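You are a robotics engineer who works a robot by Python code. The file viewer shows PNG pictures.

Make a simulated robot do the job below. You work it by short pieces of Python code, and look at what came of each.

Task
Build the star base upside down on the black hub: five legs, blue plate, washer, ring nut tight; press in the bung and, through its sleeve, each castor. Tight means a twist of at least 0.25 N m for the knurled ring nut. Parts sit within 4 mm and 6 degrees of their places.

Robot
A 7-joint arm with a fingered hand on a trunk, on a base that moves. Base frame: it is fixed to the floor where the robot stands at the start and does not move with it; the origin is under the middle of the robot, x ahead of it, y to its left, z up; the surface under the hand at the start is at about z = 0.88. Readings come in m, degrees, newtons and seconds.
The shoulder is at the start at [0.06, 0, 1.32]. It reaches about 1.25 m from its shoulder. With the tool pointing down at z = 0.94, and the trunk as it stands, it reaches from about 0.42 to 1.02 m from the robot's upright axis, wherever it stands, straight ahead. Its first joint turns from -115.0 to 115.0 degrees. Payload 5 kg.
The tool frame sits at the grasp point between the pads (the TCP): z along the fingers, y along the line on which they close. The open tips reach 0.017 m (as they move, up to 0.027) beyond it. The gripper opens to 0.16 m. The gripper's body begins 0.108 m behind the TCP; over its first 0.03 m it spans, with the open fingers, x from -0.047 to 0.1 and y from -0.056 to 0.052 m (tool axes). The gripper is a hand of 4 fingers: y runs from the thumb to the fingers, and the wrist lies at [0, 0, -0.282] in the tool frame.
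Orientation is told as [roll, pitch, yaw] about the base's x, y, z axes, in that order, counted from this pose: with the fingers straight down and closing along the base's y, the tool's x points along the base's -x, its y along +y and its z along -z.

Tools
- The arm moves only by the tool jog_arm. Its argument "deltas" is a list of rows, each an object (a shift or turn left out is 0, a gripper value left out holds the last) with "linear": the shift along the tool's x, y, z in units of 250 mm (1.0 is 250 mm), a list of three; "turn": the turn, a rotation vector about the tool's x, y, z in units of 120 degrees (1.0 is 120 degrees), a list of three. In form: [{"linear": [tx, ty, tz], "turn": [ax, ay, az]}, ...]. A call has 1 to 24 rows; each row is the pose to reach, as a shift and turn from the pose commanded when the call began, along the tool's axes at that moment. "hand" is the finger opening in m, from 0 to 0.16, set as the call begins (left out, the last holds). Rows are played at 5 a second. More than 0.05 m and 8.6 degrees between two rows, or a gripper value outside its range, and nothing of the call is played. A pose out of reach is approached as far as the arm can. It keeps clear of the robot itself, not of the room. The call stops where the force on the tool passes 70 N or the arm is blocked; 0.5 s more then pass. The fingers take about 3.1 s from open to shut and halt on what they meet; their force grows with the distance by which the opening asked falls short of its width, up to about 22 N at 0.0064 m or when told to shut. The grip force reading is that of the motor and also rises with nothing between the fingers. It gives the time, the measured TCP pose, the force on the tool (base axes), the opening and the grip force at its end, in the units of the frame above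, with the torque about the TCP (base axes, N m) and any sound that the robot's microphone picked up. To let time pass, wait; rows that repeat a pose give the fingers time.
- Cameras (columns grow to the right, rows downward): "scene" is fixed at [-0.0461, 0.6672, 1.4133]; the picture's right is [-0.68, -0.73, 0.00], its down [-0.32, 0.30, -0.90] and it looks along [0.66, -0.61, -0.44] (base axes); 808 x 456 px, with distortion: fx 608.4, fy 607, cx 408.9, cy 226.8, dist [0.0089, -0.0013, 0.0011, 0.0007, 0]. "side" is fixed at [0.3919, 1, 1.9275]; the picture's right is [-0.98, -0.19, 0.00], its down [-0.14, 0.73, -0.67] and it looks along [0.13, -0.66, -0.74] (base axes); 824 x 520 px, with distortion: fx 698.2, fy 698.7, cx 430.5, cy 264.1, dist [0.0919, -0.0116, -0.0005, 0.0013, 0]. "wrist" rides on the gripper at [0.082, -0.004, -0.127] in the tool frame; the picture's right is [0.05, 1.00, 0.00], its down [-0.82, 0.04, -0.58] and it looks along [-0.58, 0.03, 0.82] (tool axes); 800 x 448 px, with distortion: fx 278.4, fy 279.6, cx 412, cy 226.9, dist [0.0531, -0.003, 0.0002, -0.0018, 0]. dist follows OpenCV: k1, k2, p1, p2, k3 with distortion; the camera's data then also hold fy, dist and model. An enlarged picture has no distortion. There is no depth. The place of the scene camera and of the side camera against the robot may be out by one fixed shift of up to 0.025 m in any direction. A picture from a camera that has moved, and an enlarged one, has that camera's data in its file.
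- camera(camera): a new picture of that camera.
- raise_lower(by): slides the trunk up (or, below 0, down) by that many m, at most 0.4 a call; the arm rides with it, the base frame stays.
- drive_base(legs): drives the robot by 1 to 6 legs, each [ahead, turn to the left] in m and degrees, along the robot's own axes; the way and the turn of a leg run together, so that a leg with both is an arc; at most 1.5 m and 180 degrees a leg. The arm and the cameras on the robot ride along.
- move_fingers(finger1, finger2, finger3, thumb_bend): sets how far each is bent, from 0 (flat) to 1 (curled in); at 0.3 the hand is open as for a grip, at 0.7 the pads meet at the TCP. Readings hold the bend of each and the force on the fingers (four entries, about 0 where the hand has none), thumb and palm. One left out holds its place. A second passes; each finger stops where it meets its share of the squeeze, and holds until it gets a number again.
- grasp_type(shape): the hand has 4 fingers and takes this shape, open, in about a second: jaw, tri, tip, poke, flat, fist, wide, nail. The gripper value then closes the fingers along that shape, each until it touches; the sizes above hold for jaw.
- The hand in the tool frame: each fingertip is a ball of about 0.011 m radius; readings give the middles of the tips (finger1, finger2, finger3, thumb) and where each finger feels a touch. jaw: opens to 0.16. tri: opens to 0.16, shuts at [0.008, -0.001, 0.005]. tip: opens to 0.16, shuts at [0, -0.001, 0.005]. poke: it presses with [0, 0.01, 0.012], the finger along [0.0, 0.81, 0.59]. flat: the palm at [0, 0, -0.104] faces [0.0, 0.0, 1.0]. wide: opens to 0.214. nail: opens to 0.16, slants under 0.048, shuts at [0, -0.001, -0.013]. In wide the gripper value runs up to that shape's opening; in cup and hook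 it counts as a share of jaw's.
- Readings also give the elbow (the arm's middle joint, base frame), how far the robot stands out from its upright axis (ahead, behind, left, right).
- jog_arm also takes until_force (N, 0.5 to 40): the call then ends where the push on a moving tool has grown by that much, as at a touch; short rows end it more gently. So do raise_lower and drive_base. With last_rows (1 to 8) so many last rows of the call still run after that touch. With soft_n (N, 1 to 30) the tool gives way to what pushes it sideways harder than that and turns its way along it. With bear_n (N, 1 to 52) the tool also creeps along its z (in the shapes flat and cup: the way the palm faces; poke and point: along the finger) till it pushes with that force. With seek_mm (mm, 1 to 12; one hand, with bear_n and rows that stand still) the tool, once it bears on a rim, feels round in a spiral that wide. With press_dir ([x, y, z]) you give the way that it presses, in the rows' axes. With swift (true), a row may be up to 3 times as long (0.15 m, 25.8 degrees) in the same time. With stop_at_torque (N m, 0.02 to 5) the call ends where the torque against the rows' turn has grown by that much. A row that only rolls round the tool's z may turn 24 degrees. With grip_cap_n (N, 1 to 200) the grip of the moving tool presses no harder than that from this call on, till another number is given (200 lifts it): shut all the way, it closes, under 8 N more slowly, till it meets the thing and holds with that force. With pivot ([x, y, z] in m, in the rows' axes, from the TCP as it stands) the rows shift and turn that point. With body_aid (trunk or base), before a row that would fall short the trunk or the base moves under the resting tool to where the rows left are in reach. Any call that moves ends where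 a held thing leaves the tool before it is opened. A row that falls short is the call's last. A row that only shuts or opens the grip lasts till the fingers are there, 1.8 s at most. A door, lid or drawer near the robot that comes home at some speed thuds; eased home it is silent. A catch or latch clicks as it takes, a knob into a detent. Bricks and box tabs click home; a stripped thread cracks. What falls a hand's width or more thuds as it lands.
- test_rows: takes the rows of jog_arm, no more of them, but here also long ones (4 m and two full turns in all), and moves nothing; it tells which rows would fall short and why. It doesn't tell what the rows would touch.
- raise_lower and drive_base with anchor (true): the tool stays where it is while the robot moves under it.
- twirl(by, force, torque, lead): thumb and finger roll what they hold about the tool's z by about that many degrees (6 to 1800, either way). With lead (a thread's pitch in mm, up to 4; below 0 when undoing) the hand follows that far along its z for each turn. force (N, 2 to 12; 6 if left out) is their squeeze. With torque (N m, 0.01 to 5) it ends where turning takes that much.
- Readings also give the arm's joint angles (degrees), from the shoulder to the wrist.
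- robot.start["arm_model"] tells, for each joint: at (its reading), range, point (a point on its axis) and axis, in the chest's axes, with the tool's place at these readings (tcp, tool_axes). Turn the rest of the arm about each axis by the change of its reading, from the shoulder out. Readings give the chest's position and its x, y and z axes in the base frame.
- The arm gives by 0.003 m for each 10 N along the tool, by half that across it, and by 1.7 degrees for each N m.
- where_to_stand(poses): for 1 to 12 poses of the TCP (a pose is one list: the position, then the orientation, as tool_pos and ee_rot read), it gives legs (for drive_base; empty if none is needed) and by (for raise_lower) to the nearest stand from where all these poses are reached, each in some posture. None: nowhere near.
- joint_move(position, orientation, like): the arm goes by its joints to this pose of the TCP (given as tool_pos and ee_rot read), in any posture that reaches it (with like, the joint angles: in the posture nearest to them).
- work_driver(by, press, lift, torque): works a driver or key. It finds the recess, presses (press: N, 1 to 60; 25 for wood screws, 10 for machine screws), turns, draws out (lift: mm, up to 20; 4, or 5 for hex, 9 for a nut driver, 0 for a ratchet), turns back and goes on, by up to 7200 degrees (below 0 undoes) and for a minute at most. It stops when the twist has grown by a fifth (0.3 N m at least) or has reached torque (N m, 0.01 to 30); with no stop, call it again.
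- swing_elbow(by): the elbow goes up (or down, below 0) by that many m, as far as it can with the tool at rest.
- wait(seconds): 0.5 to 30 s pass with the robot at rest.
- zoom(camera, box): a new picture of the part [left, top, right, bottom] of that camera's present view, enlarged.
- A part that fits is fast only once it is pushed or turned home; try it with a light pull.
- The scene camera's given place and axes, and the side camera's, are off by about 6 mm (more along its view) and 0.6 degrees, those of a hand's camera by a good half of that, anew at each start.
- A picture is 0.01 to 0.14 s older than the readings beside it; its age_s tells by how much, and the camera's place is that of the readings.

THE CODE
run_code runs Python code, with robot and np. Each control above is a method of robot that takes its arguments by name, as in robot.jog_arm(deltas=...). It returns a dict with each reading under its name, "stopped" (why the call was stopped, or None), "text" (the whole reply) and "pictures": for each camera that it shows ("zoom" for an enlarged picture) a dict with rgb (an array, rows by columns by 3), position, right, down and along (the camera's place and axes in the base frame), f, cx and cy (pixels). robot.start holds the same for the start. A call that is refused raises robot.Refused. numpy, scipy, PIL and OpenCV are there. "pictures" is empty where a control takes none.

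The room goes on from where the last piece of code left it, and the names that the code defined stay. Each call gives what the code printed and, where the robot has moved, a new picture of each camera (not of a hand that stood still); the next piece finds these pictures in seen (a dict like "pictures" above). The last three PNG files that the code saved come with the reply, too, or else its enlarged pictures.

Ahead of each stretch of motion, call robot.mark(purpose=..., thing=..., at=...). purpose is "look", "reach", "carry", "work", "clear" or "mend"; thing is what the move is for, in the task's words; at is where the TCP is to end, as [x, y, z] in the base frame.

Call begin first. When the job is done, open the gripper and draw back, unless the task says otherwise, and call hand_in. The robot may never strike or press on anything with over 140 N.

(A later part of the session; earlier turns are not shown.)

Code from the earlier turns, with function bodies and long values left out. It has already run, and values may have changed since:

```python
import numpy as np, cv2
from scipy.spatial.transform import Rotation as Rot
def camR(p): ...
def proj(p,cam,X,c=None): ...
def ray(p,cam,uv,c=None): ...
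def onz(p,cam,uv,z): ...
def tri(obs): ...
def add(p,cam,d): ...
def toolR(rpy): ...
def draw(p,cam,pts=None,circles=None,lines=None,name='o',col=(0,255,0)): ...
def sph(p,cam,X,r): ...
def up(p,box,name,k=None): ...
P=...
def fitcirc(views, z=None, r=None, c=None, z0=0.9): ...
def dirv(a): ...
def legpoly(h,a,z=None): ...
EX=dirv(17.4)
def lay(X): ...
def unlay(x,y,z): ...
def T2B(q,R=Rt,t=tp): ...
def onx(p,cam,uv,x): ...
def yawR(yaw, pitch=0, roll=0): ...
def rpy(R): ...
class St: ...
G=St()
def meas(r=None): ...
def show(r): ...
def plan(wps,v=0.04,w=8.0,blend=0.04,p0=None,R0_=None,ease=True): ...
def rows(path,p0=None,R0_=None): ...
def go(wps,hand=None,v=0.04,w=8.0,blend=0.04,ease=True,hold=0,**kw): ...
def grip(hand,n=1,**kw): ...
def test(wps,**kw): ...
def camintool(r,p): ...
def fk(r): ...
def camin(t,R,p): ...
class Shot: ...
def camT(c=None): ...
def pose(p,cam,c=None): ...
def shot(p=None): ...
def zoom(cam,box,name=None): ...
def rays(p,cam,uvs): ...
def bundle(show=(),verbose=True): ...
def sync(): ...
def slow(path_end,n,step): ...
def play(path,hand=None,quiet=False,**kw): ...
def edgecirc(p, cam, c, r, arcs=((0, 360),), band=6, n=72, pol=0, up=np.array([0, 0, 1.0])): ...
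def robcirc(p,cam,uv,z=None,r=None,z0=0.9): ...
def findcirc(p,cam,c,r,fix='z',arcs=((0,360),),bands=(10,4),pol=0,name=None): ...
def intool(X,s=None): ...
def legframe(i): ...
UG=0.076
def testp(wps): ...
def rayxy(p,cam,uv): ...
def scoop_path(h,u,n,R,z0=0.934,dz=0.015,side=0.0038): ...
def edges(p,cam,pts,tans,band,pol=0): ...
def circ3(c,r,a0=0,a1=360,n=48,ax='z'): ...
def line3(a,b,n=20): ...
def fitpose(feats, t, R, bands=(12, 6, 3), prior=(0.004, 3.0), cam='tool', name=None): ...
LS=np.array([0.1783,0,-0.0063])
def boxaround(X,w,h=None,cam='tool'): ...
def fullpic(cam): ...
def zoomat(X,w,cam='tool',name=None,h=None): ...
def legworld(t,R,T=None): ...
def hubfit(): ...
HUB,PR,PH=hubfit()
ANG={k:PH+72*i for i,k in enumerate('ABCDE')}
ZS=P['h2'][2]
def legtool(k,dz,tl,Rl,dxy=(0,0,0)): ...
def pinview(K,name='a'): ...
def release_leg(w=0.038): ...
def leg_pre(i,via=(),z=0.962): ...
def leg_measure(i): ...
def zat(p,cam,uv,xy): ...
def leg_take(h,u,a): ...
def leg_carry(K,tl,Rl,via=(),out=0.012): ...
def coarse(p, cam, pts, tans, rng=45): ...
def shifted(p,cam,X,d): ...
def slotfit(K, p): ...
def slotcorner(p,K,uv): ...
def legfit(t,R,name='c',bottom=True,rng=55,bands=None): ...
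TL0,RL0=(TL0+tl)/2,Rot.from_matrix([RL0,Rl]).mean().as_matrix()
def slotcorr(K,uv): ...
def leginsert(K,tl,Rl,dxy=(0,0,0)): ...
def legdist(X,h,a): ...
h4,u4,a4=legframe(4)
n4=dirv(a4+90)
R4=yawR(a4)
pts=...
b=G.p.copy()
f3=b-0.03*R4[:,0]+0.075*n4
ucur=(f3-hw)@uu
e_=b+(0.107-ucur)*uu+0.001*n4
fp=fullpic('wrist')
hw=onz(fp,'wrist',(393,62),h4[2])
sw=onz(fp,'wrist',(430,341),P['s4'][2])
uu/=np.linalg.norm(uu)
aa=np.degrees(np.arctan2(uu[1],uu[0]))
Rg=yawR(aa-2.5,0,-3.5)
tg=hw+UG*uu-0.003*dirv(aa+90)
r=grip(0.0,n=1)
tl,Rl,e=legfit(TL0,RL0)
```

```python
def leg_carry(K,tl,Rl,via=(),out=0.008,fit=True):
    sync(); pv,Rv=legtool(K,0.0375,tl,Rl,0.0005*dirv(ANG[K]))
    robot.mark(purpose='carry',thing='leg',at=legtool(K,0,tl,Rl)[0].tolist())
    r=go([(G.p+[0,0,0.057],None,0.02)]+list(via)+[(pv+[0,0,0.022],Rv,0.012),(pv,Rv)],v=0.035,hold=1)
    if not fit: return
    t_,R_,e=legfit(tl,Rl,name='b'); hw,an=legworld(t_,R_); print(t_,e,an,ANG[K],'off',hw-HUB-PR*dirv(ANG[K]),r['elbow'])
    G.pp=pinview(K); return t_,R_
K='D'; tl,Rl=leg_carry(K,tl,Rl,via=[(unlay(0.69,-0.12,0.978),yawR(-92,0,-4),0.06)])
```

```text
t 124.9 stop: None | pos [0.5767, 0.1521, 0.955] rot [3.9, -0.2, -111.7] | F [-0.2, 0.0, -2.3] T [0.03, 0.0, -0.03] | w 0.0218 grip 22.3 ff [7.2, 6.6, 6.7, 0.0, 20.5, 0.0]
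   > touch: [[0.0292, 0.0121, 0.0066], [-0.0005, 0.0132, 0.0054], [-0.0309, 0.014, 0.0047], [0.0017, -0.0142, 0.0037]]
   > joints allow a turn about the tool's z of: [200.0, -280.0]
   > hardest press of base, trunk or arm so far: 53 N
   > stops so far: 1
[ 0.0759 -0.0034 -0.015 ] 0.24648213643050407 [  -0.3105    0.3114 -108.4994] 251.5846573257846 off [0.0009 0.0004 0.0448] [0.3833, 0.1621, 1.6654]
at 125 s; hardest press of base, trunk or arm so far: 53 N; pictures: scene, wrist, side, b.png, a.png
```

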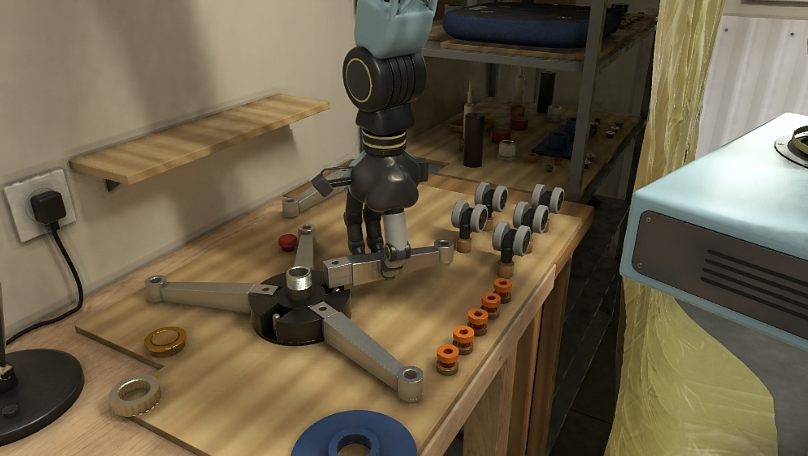

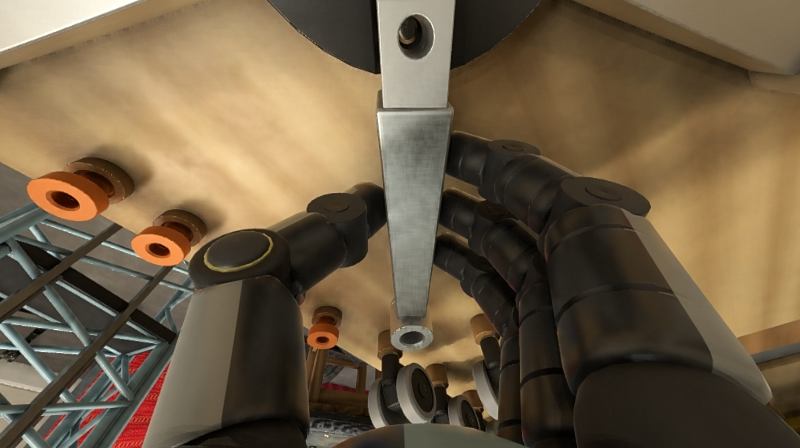

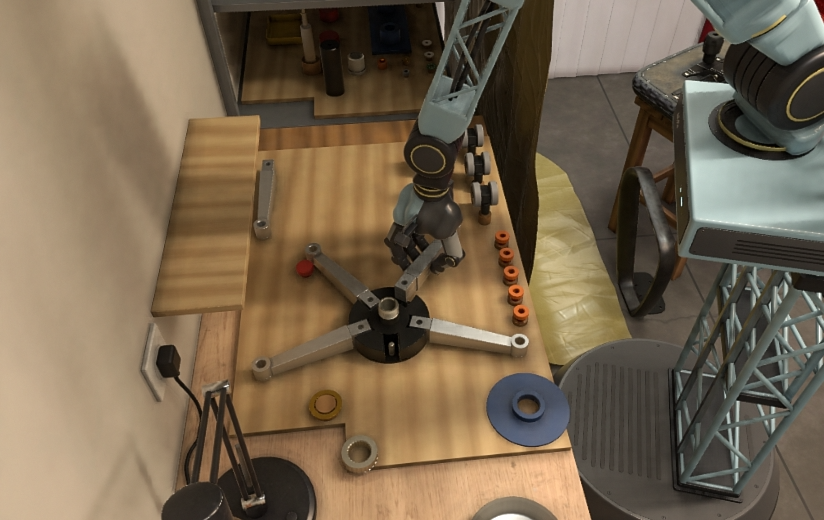

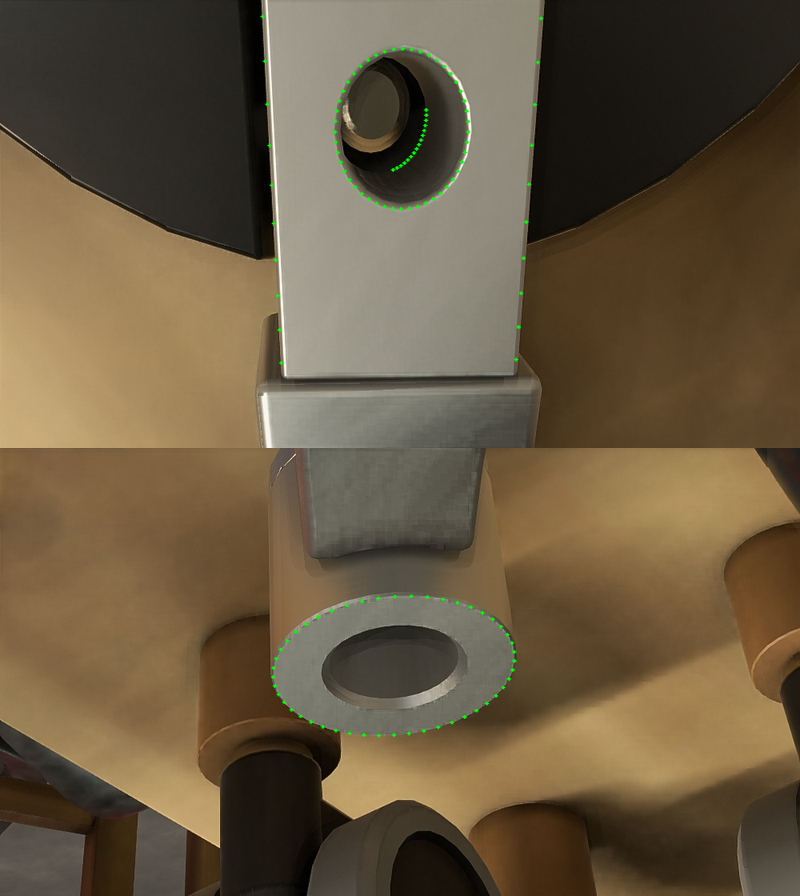

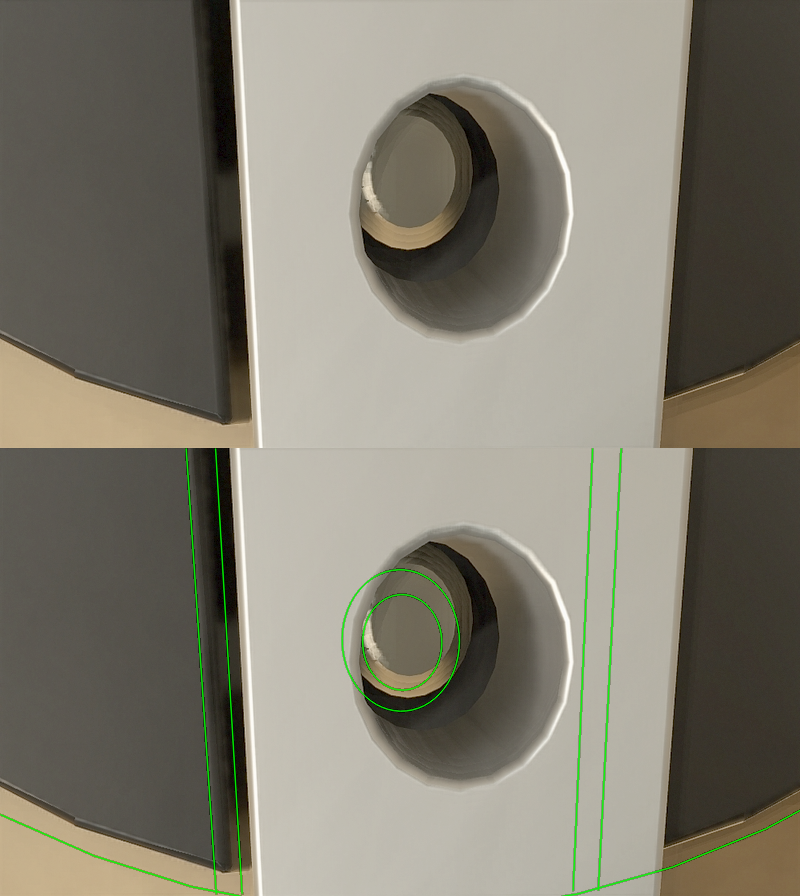

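```python
d=onz(G.pp,'wrist',(414,171),HUB[2])-HUB-PR*dirv(ANG[K]); d[2]=0; print(d)
wcs=zoom('wrist',[350,290,510,440],'a')
r=leginsert(K,tl,Rl,d)
tl2,Rl2,e=legfit(tl,Rl,bottom=False,name='b'); print(tl2,e,legworld(tl2,Rl2))
```

```text
[0.0014 0.0011 0.    ]
t 128.4 stop: stopped in row 15: the force on the tool changed by as much as was asked; the commanded pose now lies on the row's line, as far along as the tool got | pos [0.5774, 0.1537, 0.9181] rot [4.2, -0.2, -111.6] | F [-0.3, 0.0, -2.7] T [0.03, -0.01, 0.04] | w 0.0219 grip 21.9 ff [6.9, 6.6, 7.0, 0.1, 21.0, 0.0]
   > touch: [[0.0296, 0.0117, 0.0057], [0.0001, 0.0133, 0.0059], [-0.0308, 0.014, 0.0052], [0.0013, -0.014, 0.0037]]
   > joints allow a turn about the tool's z of: [200.0, -280.0]
   > hardest press of base, trunk or arm so far: 53 N
   > stops so far: 1
   > stopped in row 15: the force on the tool changed by as much as was asked; the commanded pose now lies on the row's line, as far along as the tool got
above seat by [-0.0004  0.0008  0.0008]
[ 0.0758 -0.0031 -0.0138] 0.45581014051459395 (array([0.6004, 0.2255, 0.9317]), array([   0.2098,   -0.0928, -108.6253]))
at 128 s; hardest press of base, trunk or arm so far: 53 N; pictures: scene, wrist, side, a.png, b.png
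```

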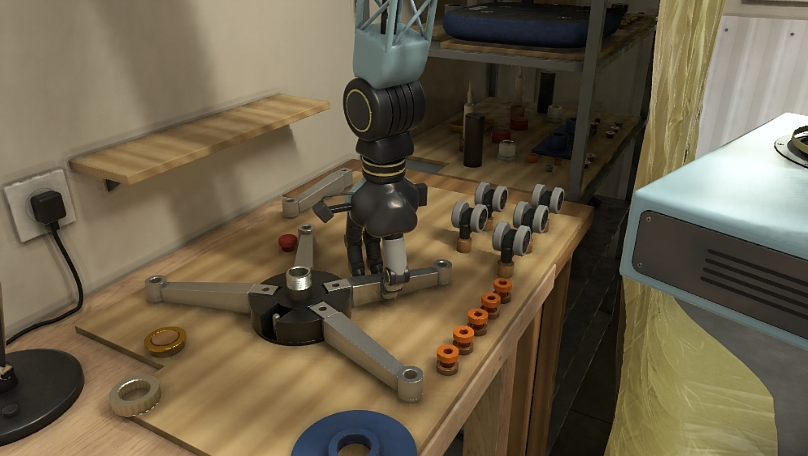

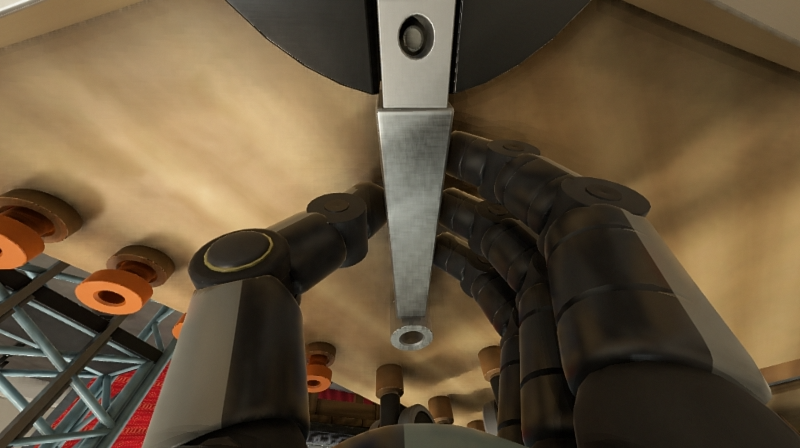

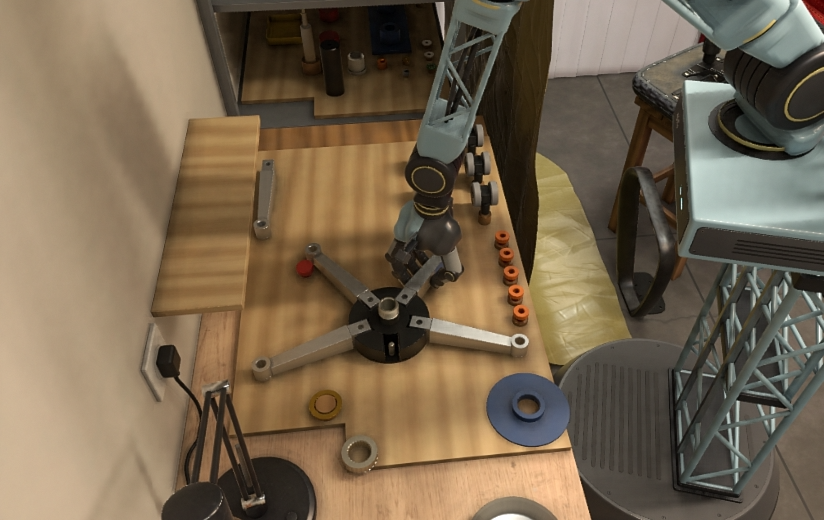

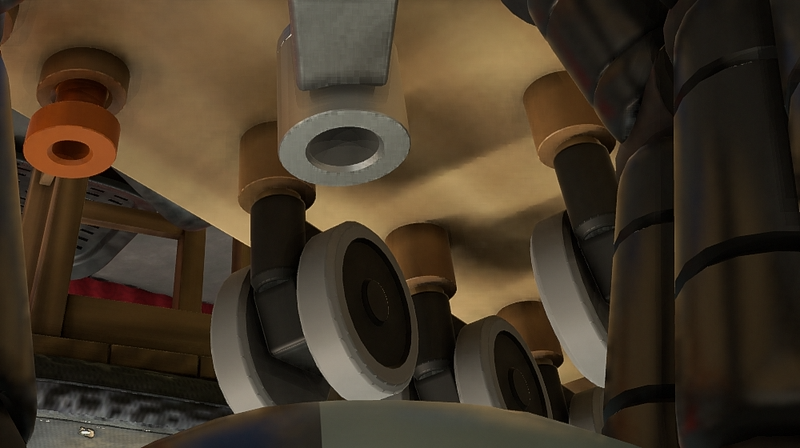

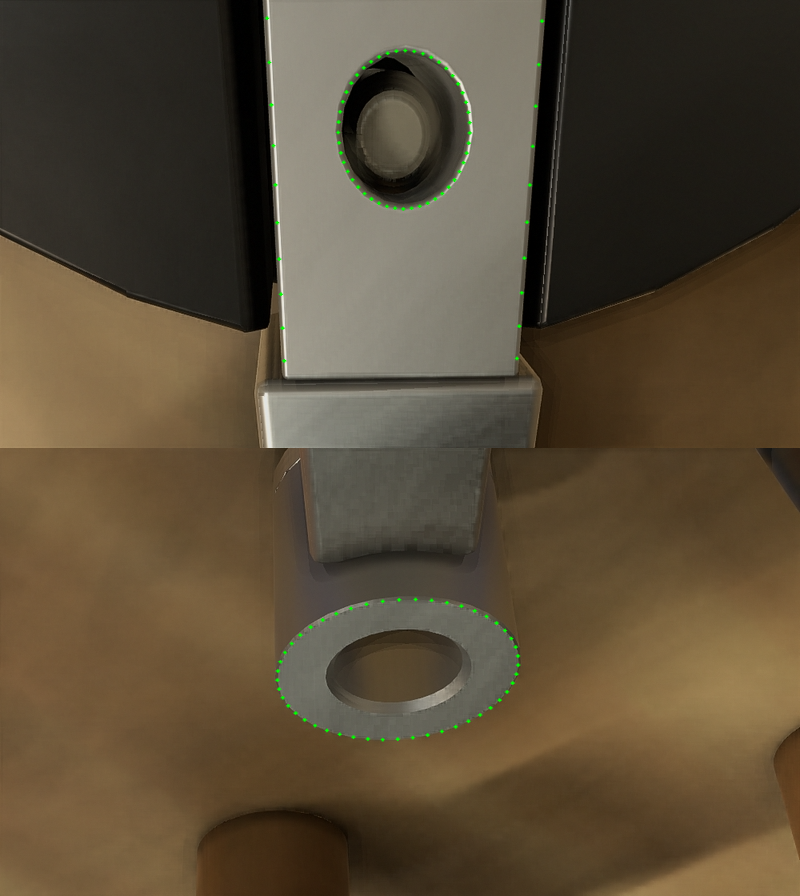

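```python
def act(fn,**kw):
    r=fn(**kw); G.r=r; show(r); G.log.append((G.p.copy(),G.R.copy(),{k:v for k,v in r.items() if k!='pictures'})); return r
sync(); robot.mark(purpose='clear',thing='leg',at=(G.p+[0,0,0.05]).tolist())
r=act(robot.move_fingers,finger1=0.2,finger2=0.2,finger3=0.2,thumb_bend=0.56)
print(r['fingertips'],r['bend'])
```

```text
t 129.7 stop: None | pos [0.577, 0.1532, 0.9179] rot [4.1, -0.3, -111.7] | F [-0.1, -0.1, -0.2] T [0.01, -0.01, 0.0] | w 0.0891 grip 0.0 ff [0.1, 0.0, 0.1, 0.0, 0.0, 0.1]
   > mean force: [0.08, -0.2, -0.59]
   > hardest press of base, trunk or arm so far: 53 N
   > stops so far: 1
[[0.03, 0.0586, 0.0097], [-0.0003, 0.0587, 0.0105], [-0.0299, 0.0603, 0.0106], [-0.0006, -0.0401, 0.0039]] [0.45, 0.45, 0.45, 0.56]
at 130 s; hardest press of base, trunk or arm so far: 53 N; pictures: scene, wrist, side
```

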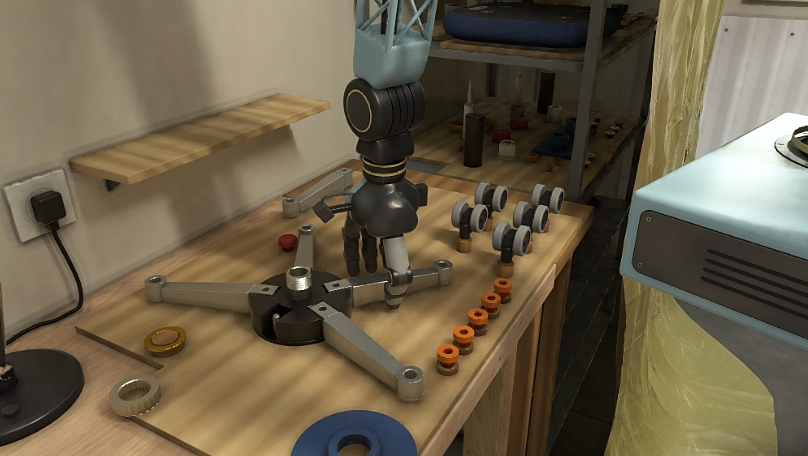

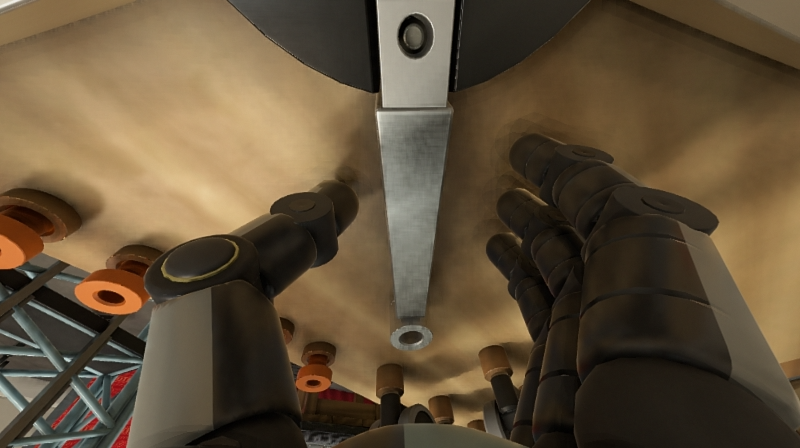

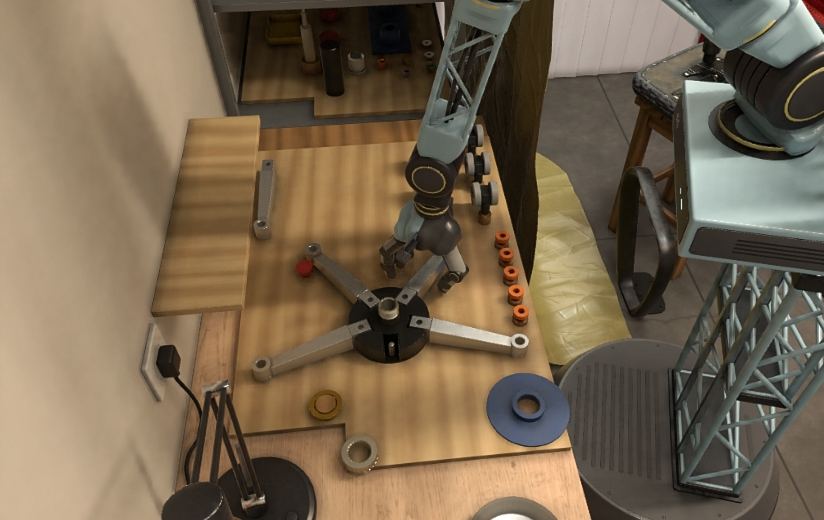

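```python
R5=yawR(-72.6,0,-3.5); pre=unlay(0.824,-0.29,0.957)
robot.mark(purpose='reach',thing='leg',at=pre.tolist())
r=go([(np.r_[G.p[:2],0.978],None,0.025),(unlay(0.76,-0.27,0.965),R5,0.04),(pre,R5)])
print(r['fingertips'],r['bend'],r['elbow'])
zs=zoom('side',[215,80,375,250],'b')
tt,RR=shot().T(); print([lay(tt+RR@np.array(f)) for f in r['fingertips']])
```

```text
t 132.8 stop: None | pos [0.8715, -0.0319, 0.9562] rot [3.4, 0.1, -72.7] | F [0.1, 0.1, 0.5] T [-0.03, -0.04, 0.0] | w 0.1269 grip 0.1 ff [0.0, 0.1, 0.0, 0.0, 0.0, 0.1]
   > joints allow a turn about the tool's z of: [230.0, -180.0]
   > hardest press of base, trunk or arm so far: 53 N
   > stops so far: 1
[[0.0307, 0.1031, 0.0], [0.0007, 0.1039, -0.0008], [-0.0302, 0.1039, 0.0001], [-0.0004, -0.0344, 0.0022]] [0.2, 0.2, 0.2, 0.57] [0.5096, -0.0152, 1.5434]
[array([ 0.9252, -0.2602,  0.962 ]), array([ 0.926 , -0.2902,  0.9628]), array([ 0.926 , -0.3211,  0.9618]), array([ 0.7881, -0.2913,  0.9518])]
at 133 s; hardest press of base, trunk or arm so far: 53 N; pictures: scene, wrist, side, b.png
```

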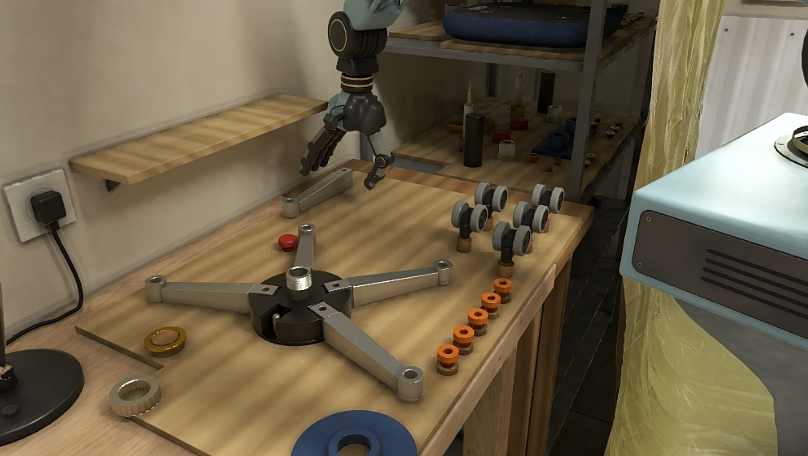

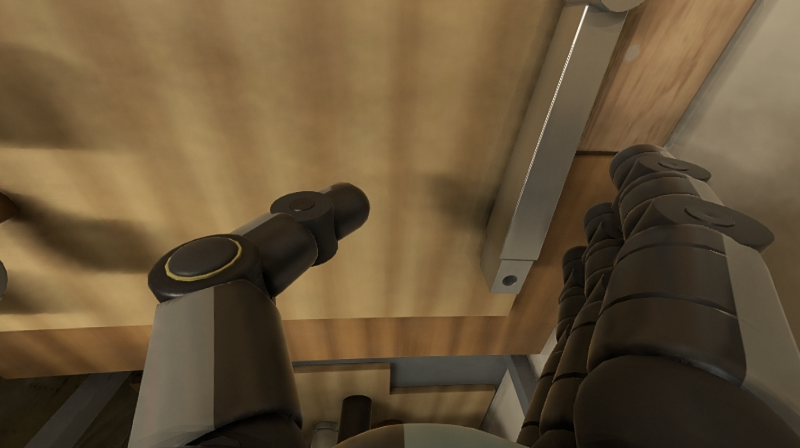

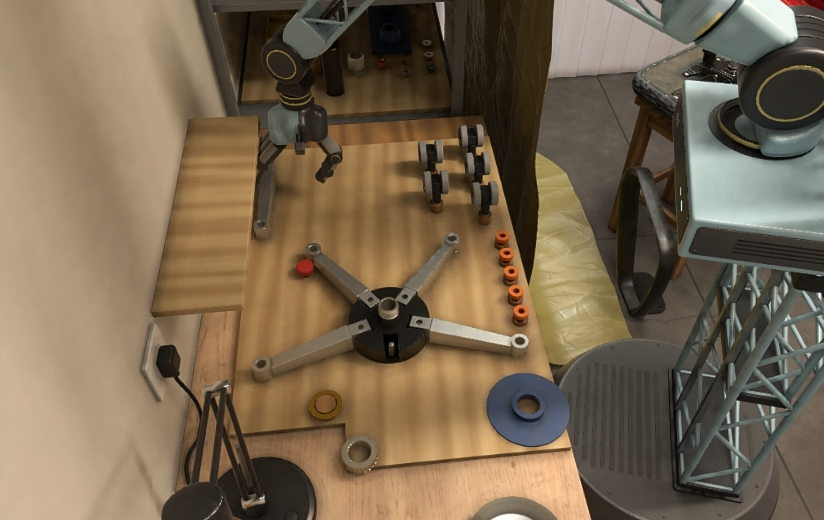

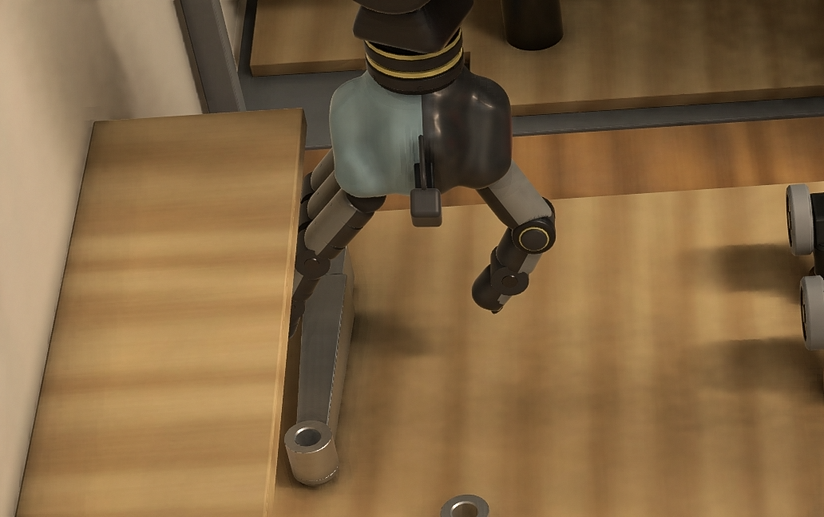

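```python
sync(); b=G.p+0.0075*EX
lo=b-[0,0,0.041]; e_=unlay(0.810,-0.29,lo[2]+0.003)
robot.mark(purpose='reach',thing='leg',at=lo.tolist())
r=go([(b-[0,0,0.012],None,0.005),(lo,None,0.003),(e_,None)],v=0.008,until_force=6)
if not r['stopped']:
    robot.mark(purpose='work',thing='leg',at=e_.tolist())
    r=act(robot.move_fingers,finger1=0.6,finger2=0.6,finger3=0.6); print(r['fingertips'],r['bend'])
```

```text
t 135.9 stop: None | pos [0.8602, -0.0326, 0.917] rot [3.4, 0.1, -72.5] | F [0.6, 0.6, 0.7] T [0.02, -0.05, -0.01] | w 0.1289 grip 0.5 ff [0.1, 0.9, 0.2, 0.1, 0.0, 0.0]
   > touch: [-, [0.0006, 0.0904, -0.0042], -, -]
   > joints allow a turn about the tool's z of: [230.0, -190.0]
   > hardest press of base, trunk or arm so far: 53 N
   > stops so far: 1
t 137.2 stop: None | pos [0.8602, -0.033, 0.9168] rot [3.4, 0.1, -72.6] | F [1.0, 0.1, 0.9] T [0.01, -0.05, -0.04] | w 0.0918 grip 0.1 ff [0.4, 0.3, 0.2, 0.1, 0.0, 0.1]
   > mean force: [0.85, 0.49, 0.77]
   > touch: [[0.0312, 0.0552, 0.012], -, -, -]
   > hardest press of base, trunk or arm so far: 53 N
   > stops so far: 1
[[0.0305, 0.0651, 0.0136], [0.0001, 0.0633, 0.0134], [-0.0304, 0.0628, 0.014], [0.0001, -0.0363, 0.0022]] [0.42, 0.42, 0.42, 0.56]
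at 137 s; hardest press of base, trunk or arm so far: 53 N; pictures: scene, wrist, side
```

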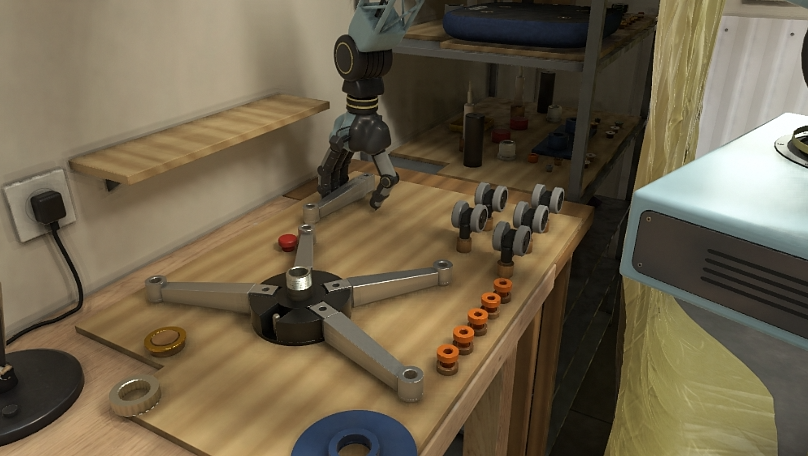

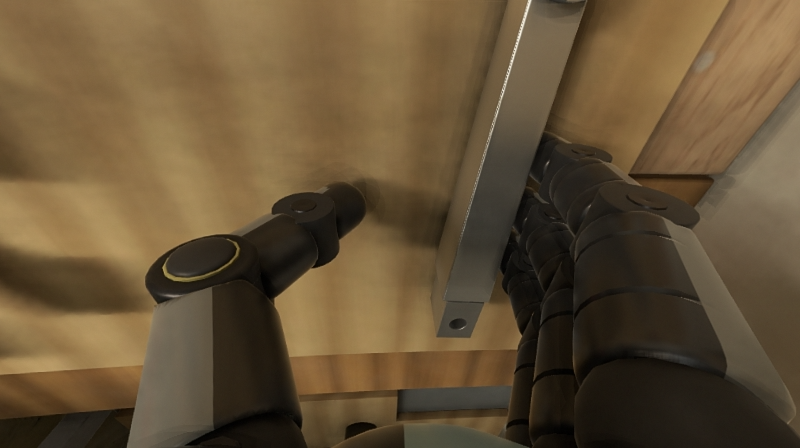

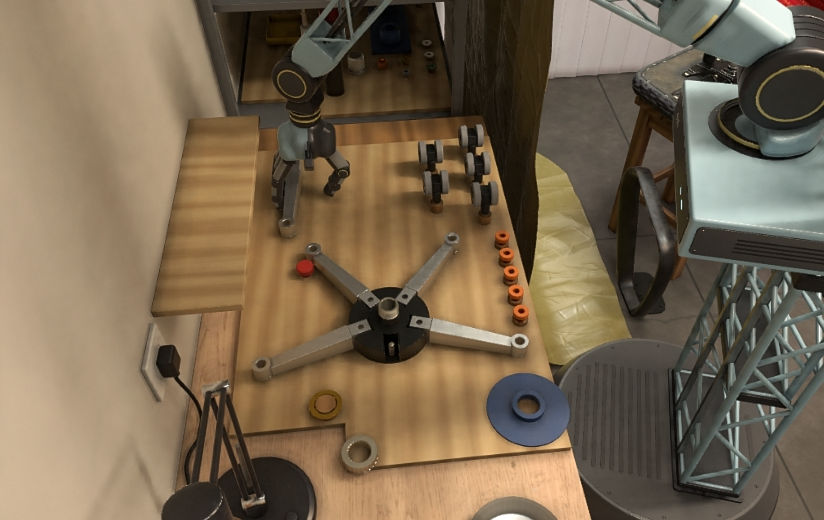

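```python
r=act(robot.wait,seconds=0.5); print(r['fingertips'],r['bend'])
```

```text
t 137.8 stop: None | pos [0.8601, -0.0329, 0.9165] rot [3.2, 0.1, -72.5] | F [0.0, 0.4, 0.1] T [-0.06, 0.01, -0.03] | w 0.0742 grip 0.7 ff [0.7, 0.0, 0.1, 0.1, 0.2, 0.0]
   > mean force: [1.17, 0.42, 0.24]
   > touch: [[0.0303, 0.0323, 0.0129], -, -, -]
   > hardest press of base, trunk or arm so far: 53 N
   > stops so far: 1
[[0.0291, 0.0433, 0.0137], [0.0001, 0.046, 0.0134], [-0.0309, 0.0484, 0.0129], [-0.0002, -0.0415, 0.0045]] [0.52, 0.51, 0.5, 0.56]
at 138 s; hardest press of base, trunk or arm so far: 53 N; pictures: scene, wrist, side
```

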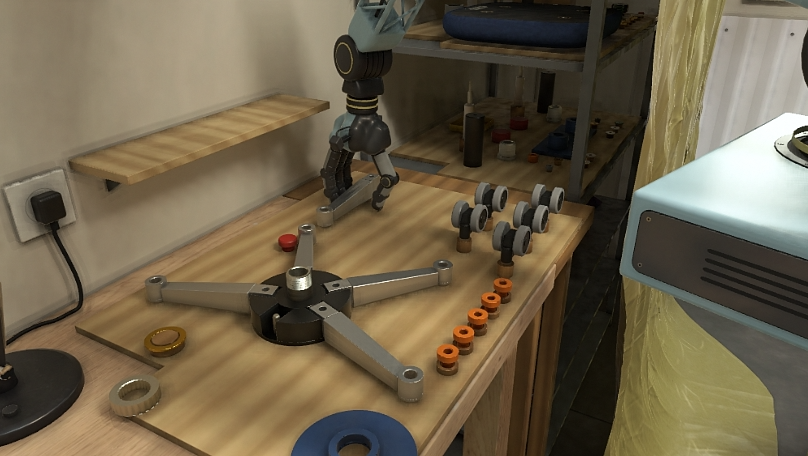

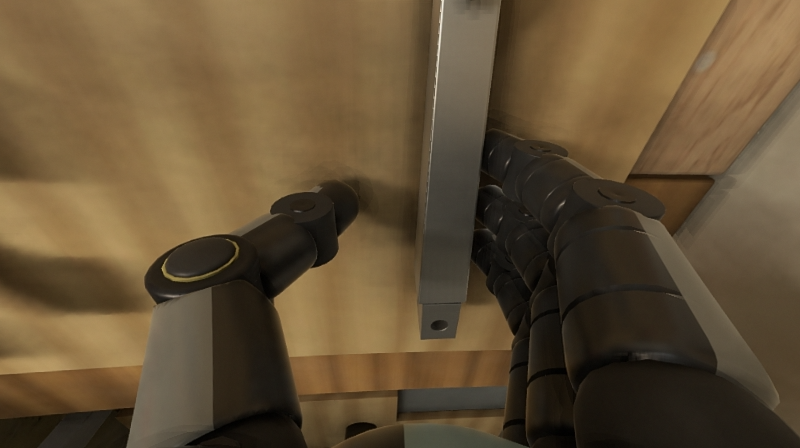

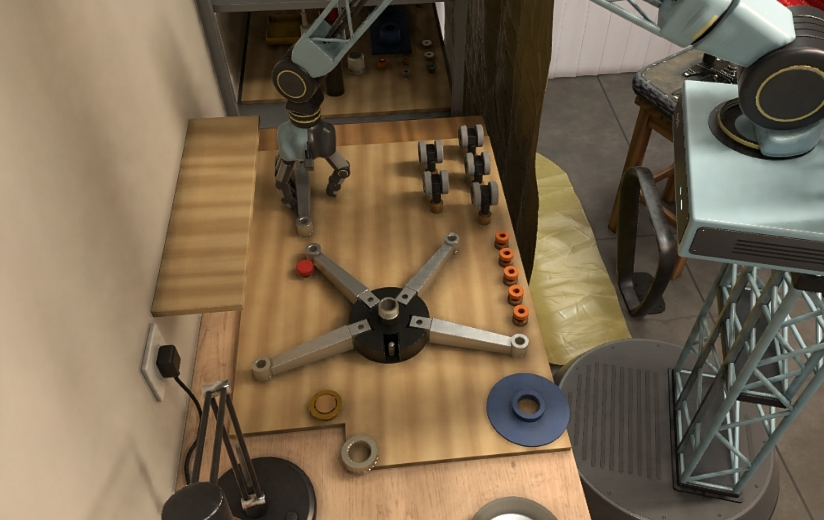

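```python
sync(); e_=G.p+0.008*EX; e_[2]=0.9185
robot.mark(purpose='reach',thing='leg',at=e_.tolist())
r=play([(G.p+(e_-G.p)*k,G.R) for k in (0.4,0.8,1,1)],hand=0.0); print(r['fingertips'],r['bend'])
```

```text
t 139.4 stop: None | pos [0.8676, -0.0315, 0.9181] rot [3.4, 0.0, -72.6] | F [-0.6, 0.5, 1.0] T [0.0, 0.02, -0.01] | w 0.0244 grip 22.0 ff [2.4, 6.2, 2.0, 0.0, 11.3, 0.1]
   > touch: [[0.0298, 0.0047, 0.0046], [-0.0003, 0.0078, 0.0059], [-0.0312, 0.0082, 0.0029], [0.0003, -0.0192, 0.0041]]
   > joints allow a turn about the tool's z of: [230.0, -190.0]
   > hardest press of base, trunk or arm so far: 53 N
   > stops so far: 1
[[0.0299, 0.0136, 0.0045], [0.0006, 0.0149, 0.0075], [-0.0305, 0.0181, 0.0052], [-0.0001, -0.0308, 0.0037]] [0.69, 0.68, 0.67, 0.61]
at 139 s; hardest press of base, trunk or arm so far: 53 N; pictures: scene, wrist, side
```

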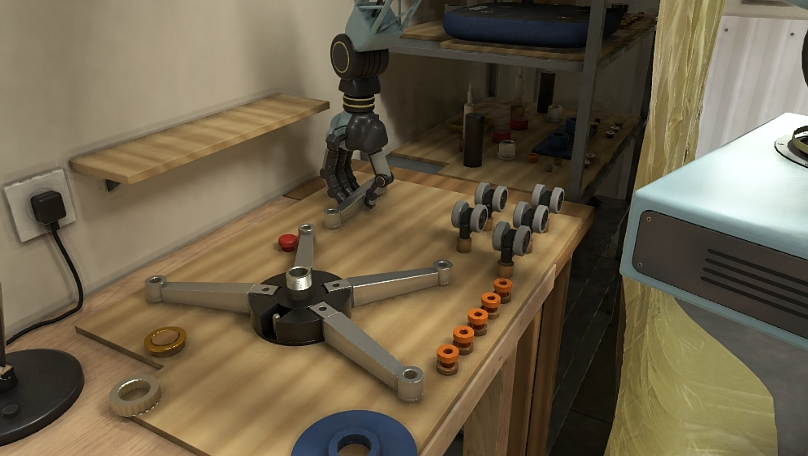

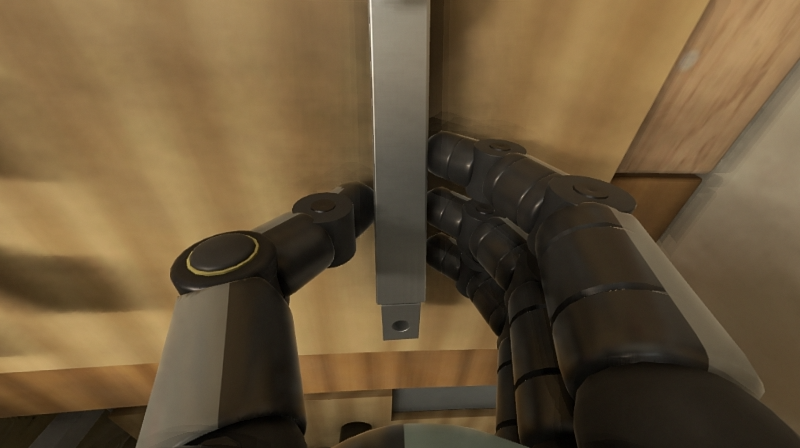

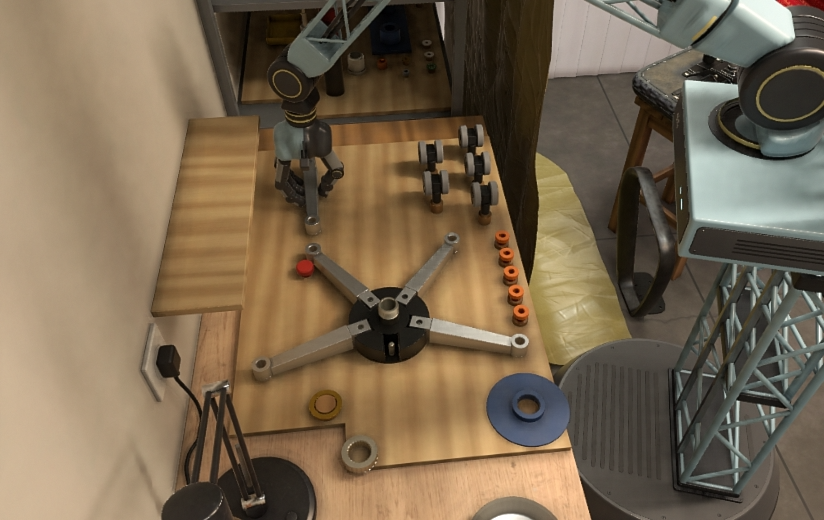

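```python
fp=fullpic('wrist'); hw=onz(fp,'wrist',(401,326),ZS); sw=onz(fullpic('side'),'side',(312,221),P['s4'][2]); uu=sw-hw; uu[2]=0; print(lay(hw),lay(sw),np.linalg.norm(uu))
Rw=Rot.from_euler('z',np.arctan2(uu[1],uu[0])).as_matrix()
def legfit2(hw,Rw,name='c'):
    pa=zoomat(hw+Rw@[0.004,0,0],135,'wrist'); pm=zoom('wrist',[250,0,550,260])
    ps=zoomat(hw+Rw@LS,137,'side'); pc=zoomat(hw+Rw@LS,135,'scene')
    F=[(pa,circ3([0,0,0],0.0059),'wrist'),(pa,line3([-0.012,0.0117,0],[0.019,0.0117,0],12),'wrist'),(pa,line3([-0.012,-0.0117,0],[0.019,-0.0117,0],12),'wrist'),(pa,line3([-0.0148,-0.009,0],[-0.0148,0.009,0],10),'wrist'),
       (ps,circ3(LS,0.0152),'side'),(pc,circ3(LS,0.0152),'scene')]
    t,R,e=fitpose(F,hw,Rw,bands=(10,6,3),prior=(0.003,0.003,0.001,1,1,2),name=name); return t,R,e
hw,Rw,e=legfit2(hw,Rw); print(hw,Rot.from_matrix(Rw).as_euler('xyz',degrees=True),e)
```

```text
[ 0.8151 -0.367   0.932 ] [ 0.8088 -0.1856  0.9257] 0.18159453082517465
[ 0.8878 -0.1066  0.9318] [  0.409   -0.1565 109.4646] 0.3844020997812029
at 139 s; hardest press of base, trunk or arm so far: 53 N; pictures: c.png
```

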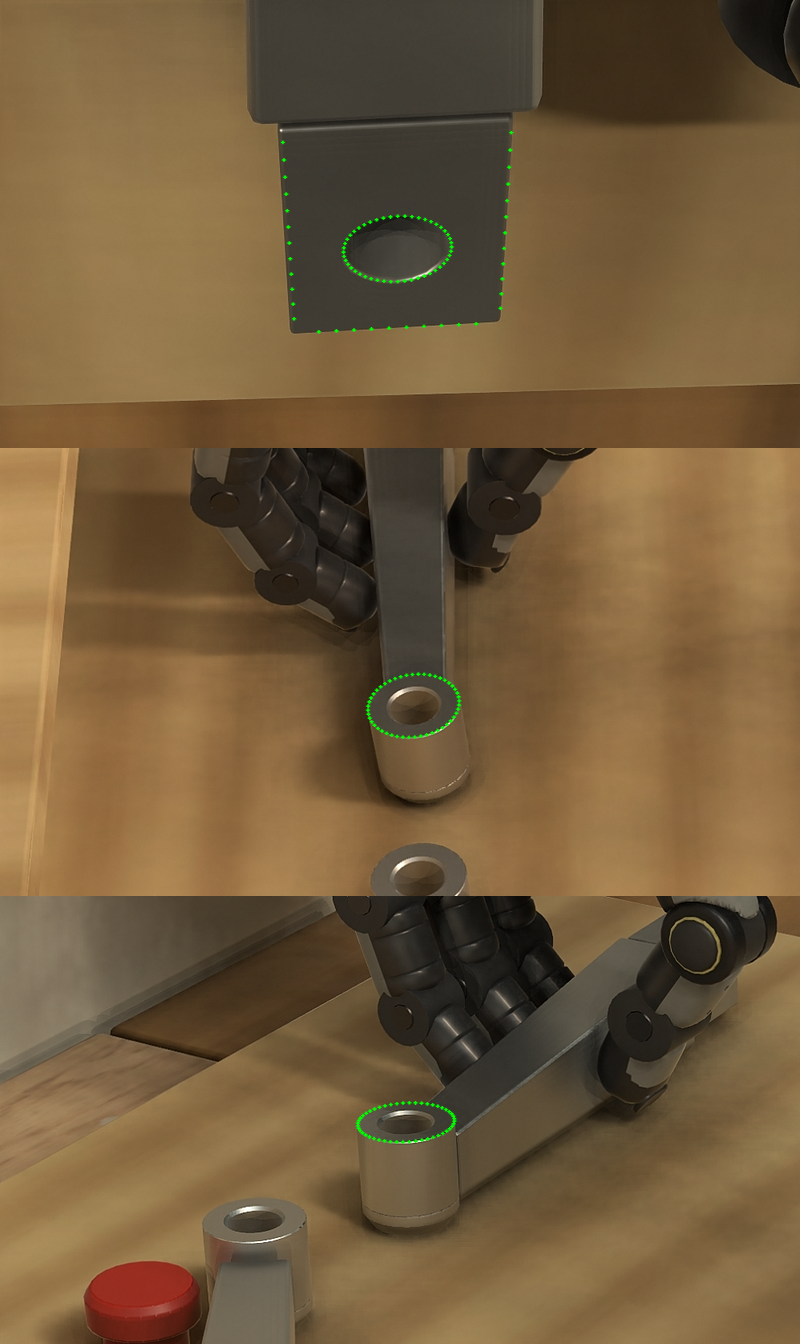

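```python
tt,RR=shot().T(); tl=(hw-tt)@RR; Rl=RR.T@Rw; print(tl)
K='B'; leg_carry(K,tl,Rl,via=[(unlay(0.765,-0.12,0.985),None,0.06),(unlay(0.755,0.20,0.985),None,0.05)],fit=False)
tt,RR=shot().T(); hw,Rw,e=legfit2(tt+RR@tl,RR@Rl); print(hw-HUB-PR*dirv(ANG[K]),Rot.from_matrix(Rw).as_euler('xyz',degrees=True),ANG[K],e,(hw-tt)@RR)
zs=zoomat(HUB+0.06*dirv(ANG[K])+[0,0,0.02],137,'side','a'); zq=zoomat(HUB+0.06*dirv(ANG[K])+[0,0,0.02],135,'scene','b')
```

```text
[-0.0775 -0.0026 -0.0137]
t 144.2 stop: None | pos [0.5823, 0.404, 0.957] rot [3.8, 0.1, -74.2] | F [0.4, -0.6, -2.9] T [0.0, -0.01, 0.0] | w 0.023 grip 21.6 ff [5.1, 8.8, 4.3, 0.1, 18.1, 0.0]
   > touch: [[0.0295, 0.0046, 0.0055], [0.0001, 0.0056, 0.007], [-0.0314, 0.0077, 0.0044], [-0.0002, -0.0198, 0.0039]]
   > joints allow a turn about the tool's z of: [200.0, -250.0]
   > hardest press of base, trunk or arm so far: 53 N
   > stops so far: 1
[-0.0007  0.0019  0.0464] [  0.0897  -0.1037 108.0597] 107.5846573257846 0.5275286617626047 [-0.0759 -0.0025 -0.0155]
at 144 s; hardest press of base, trunk or arm so far: 53 N; pictures: scene, wrist, side, c.png, a.png, b.png
```

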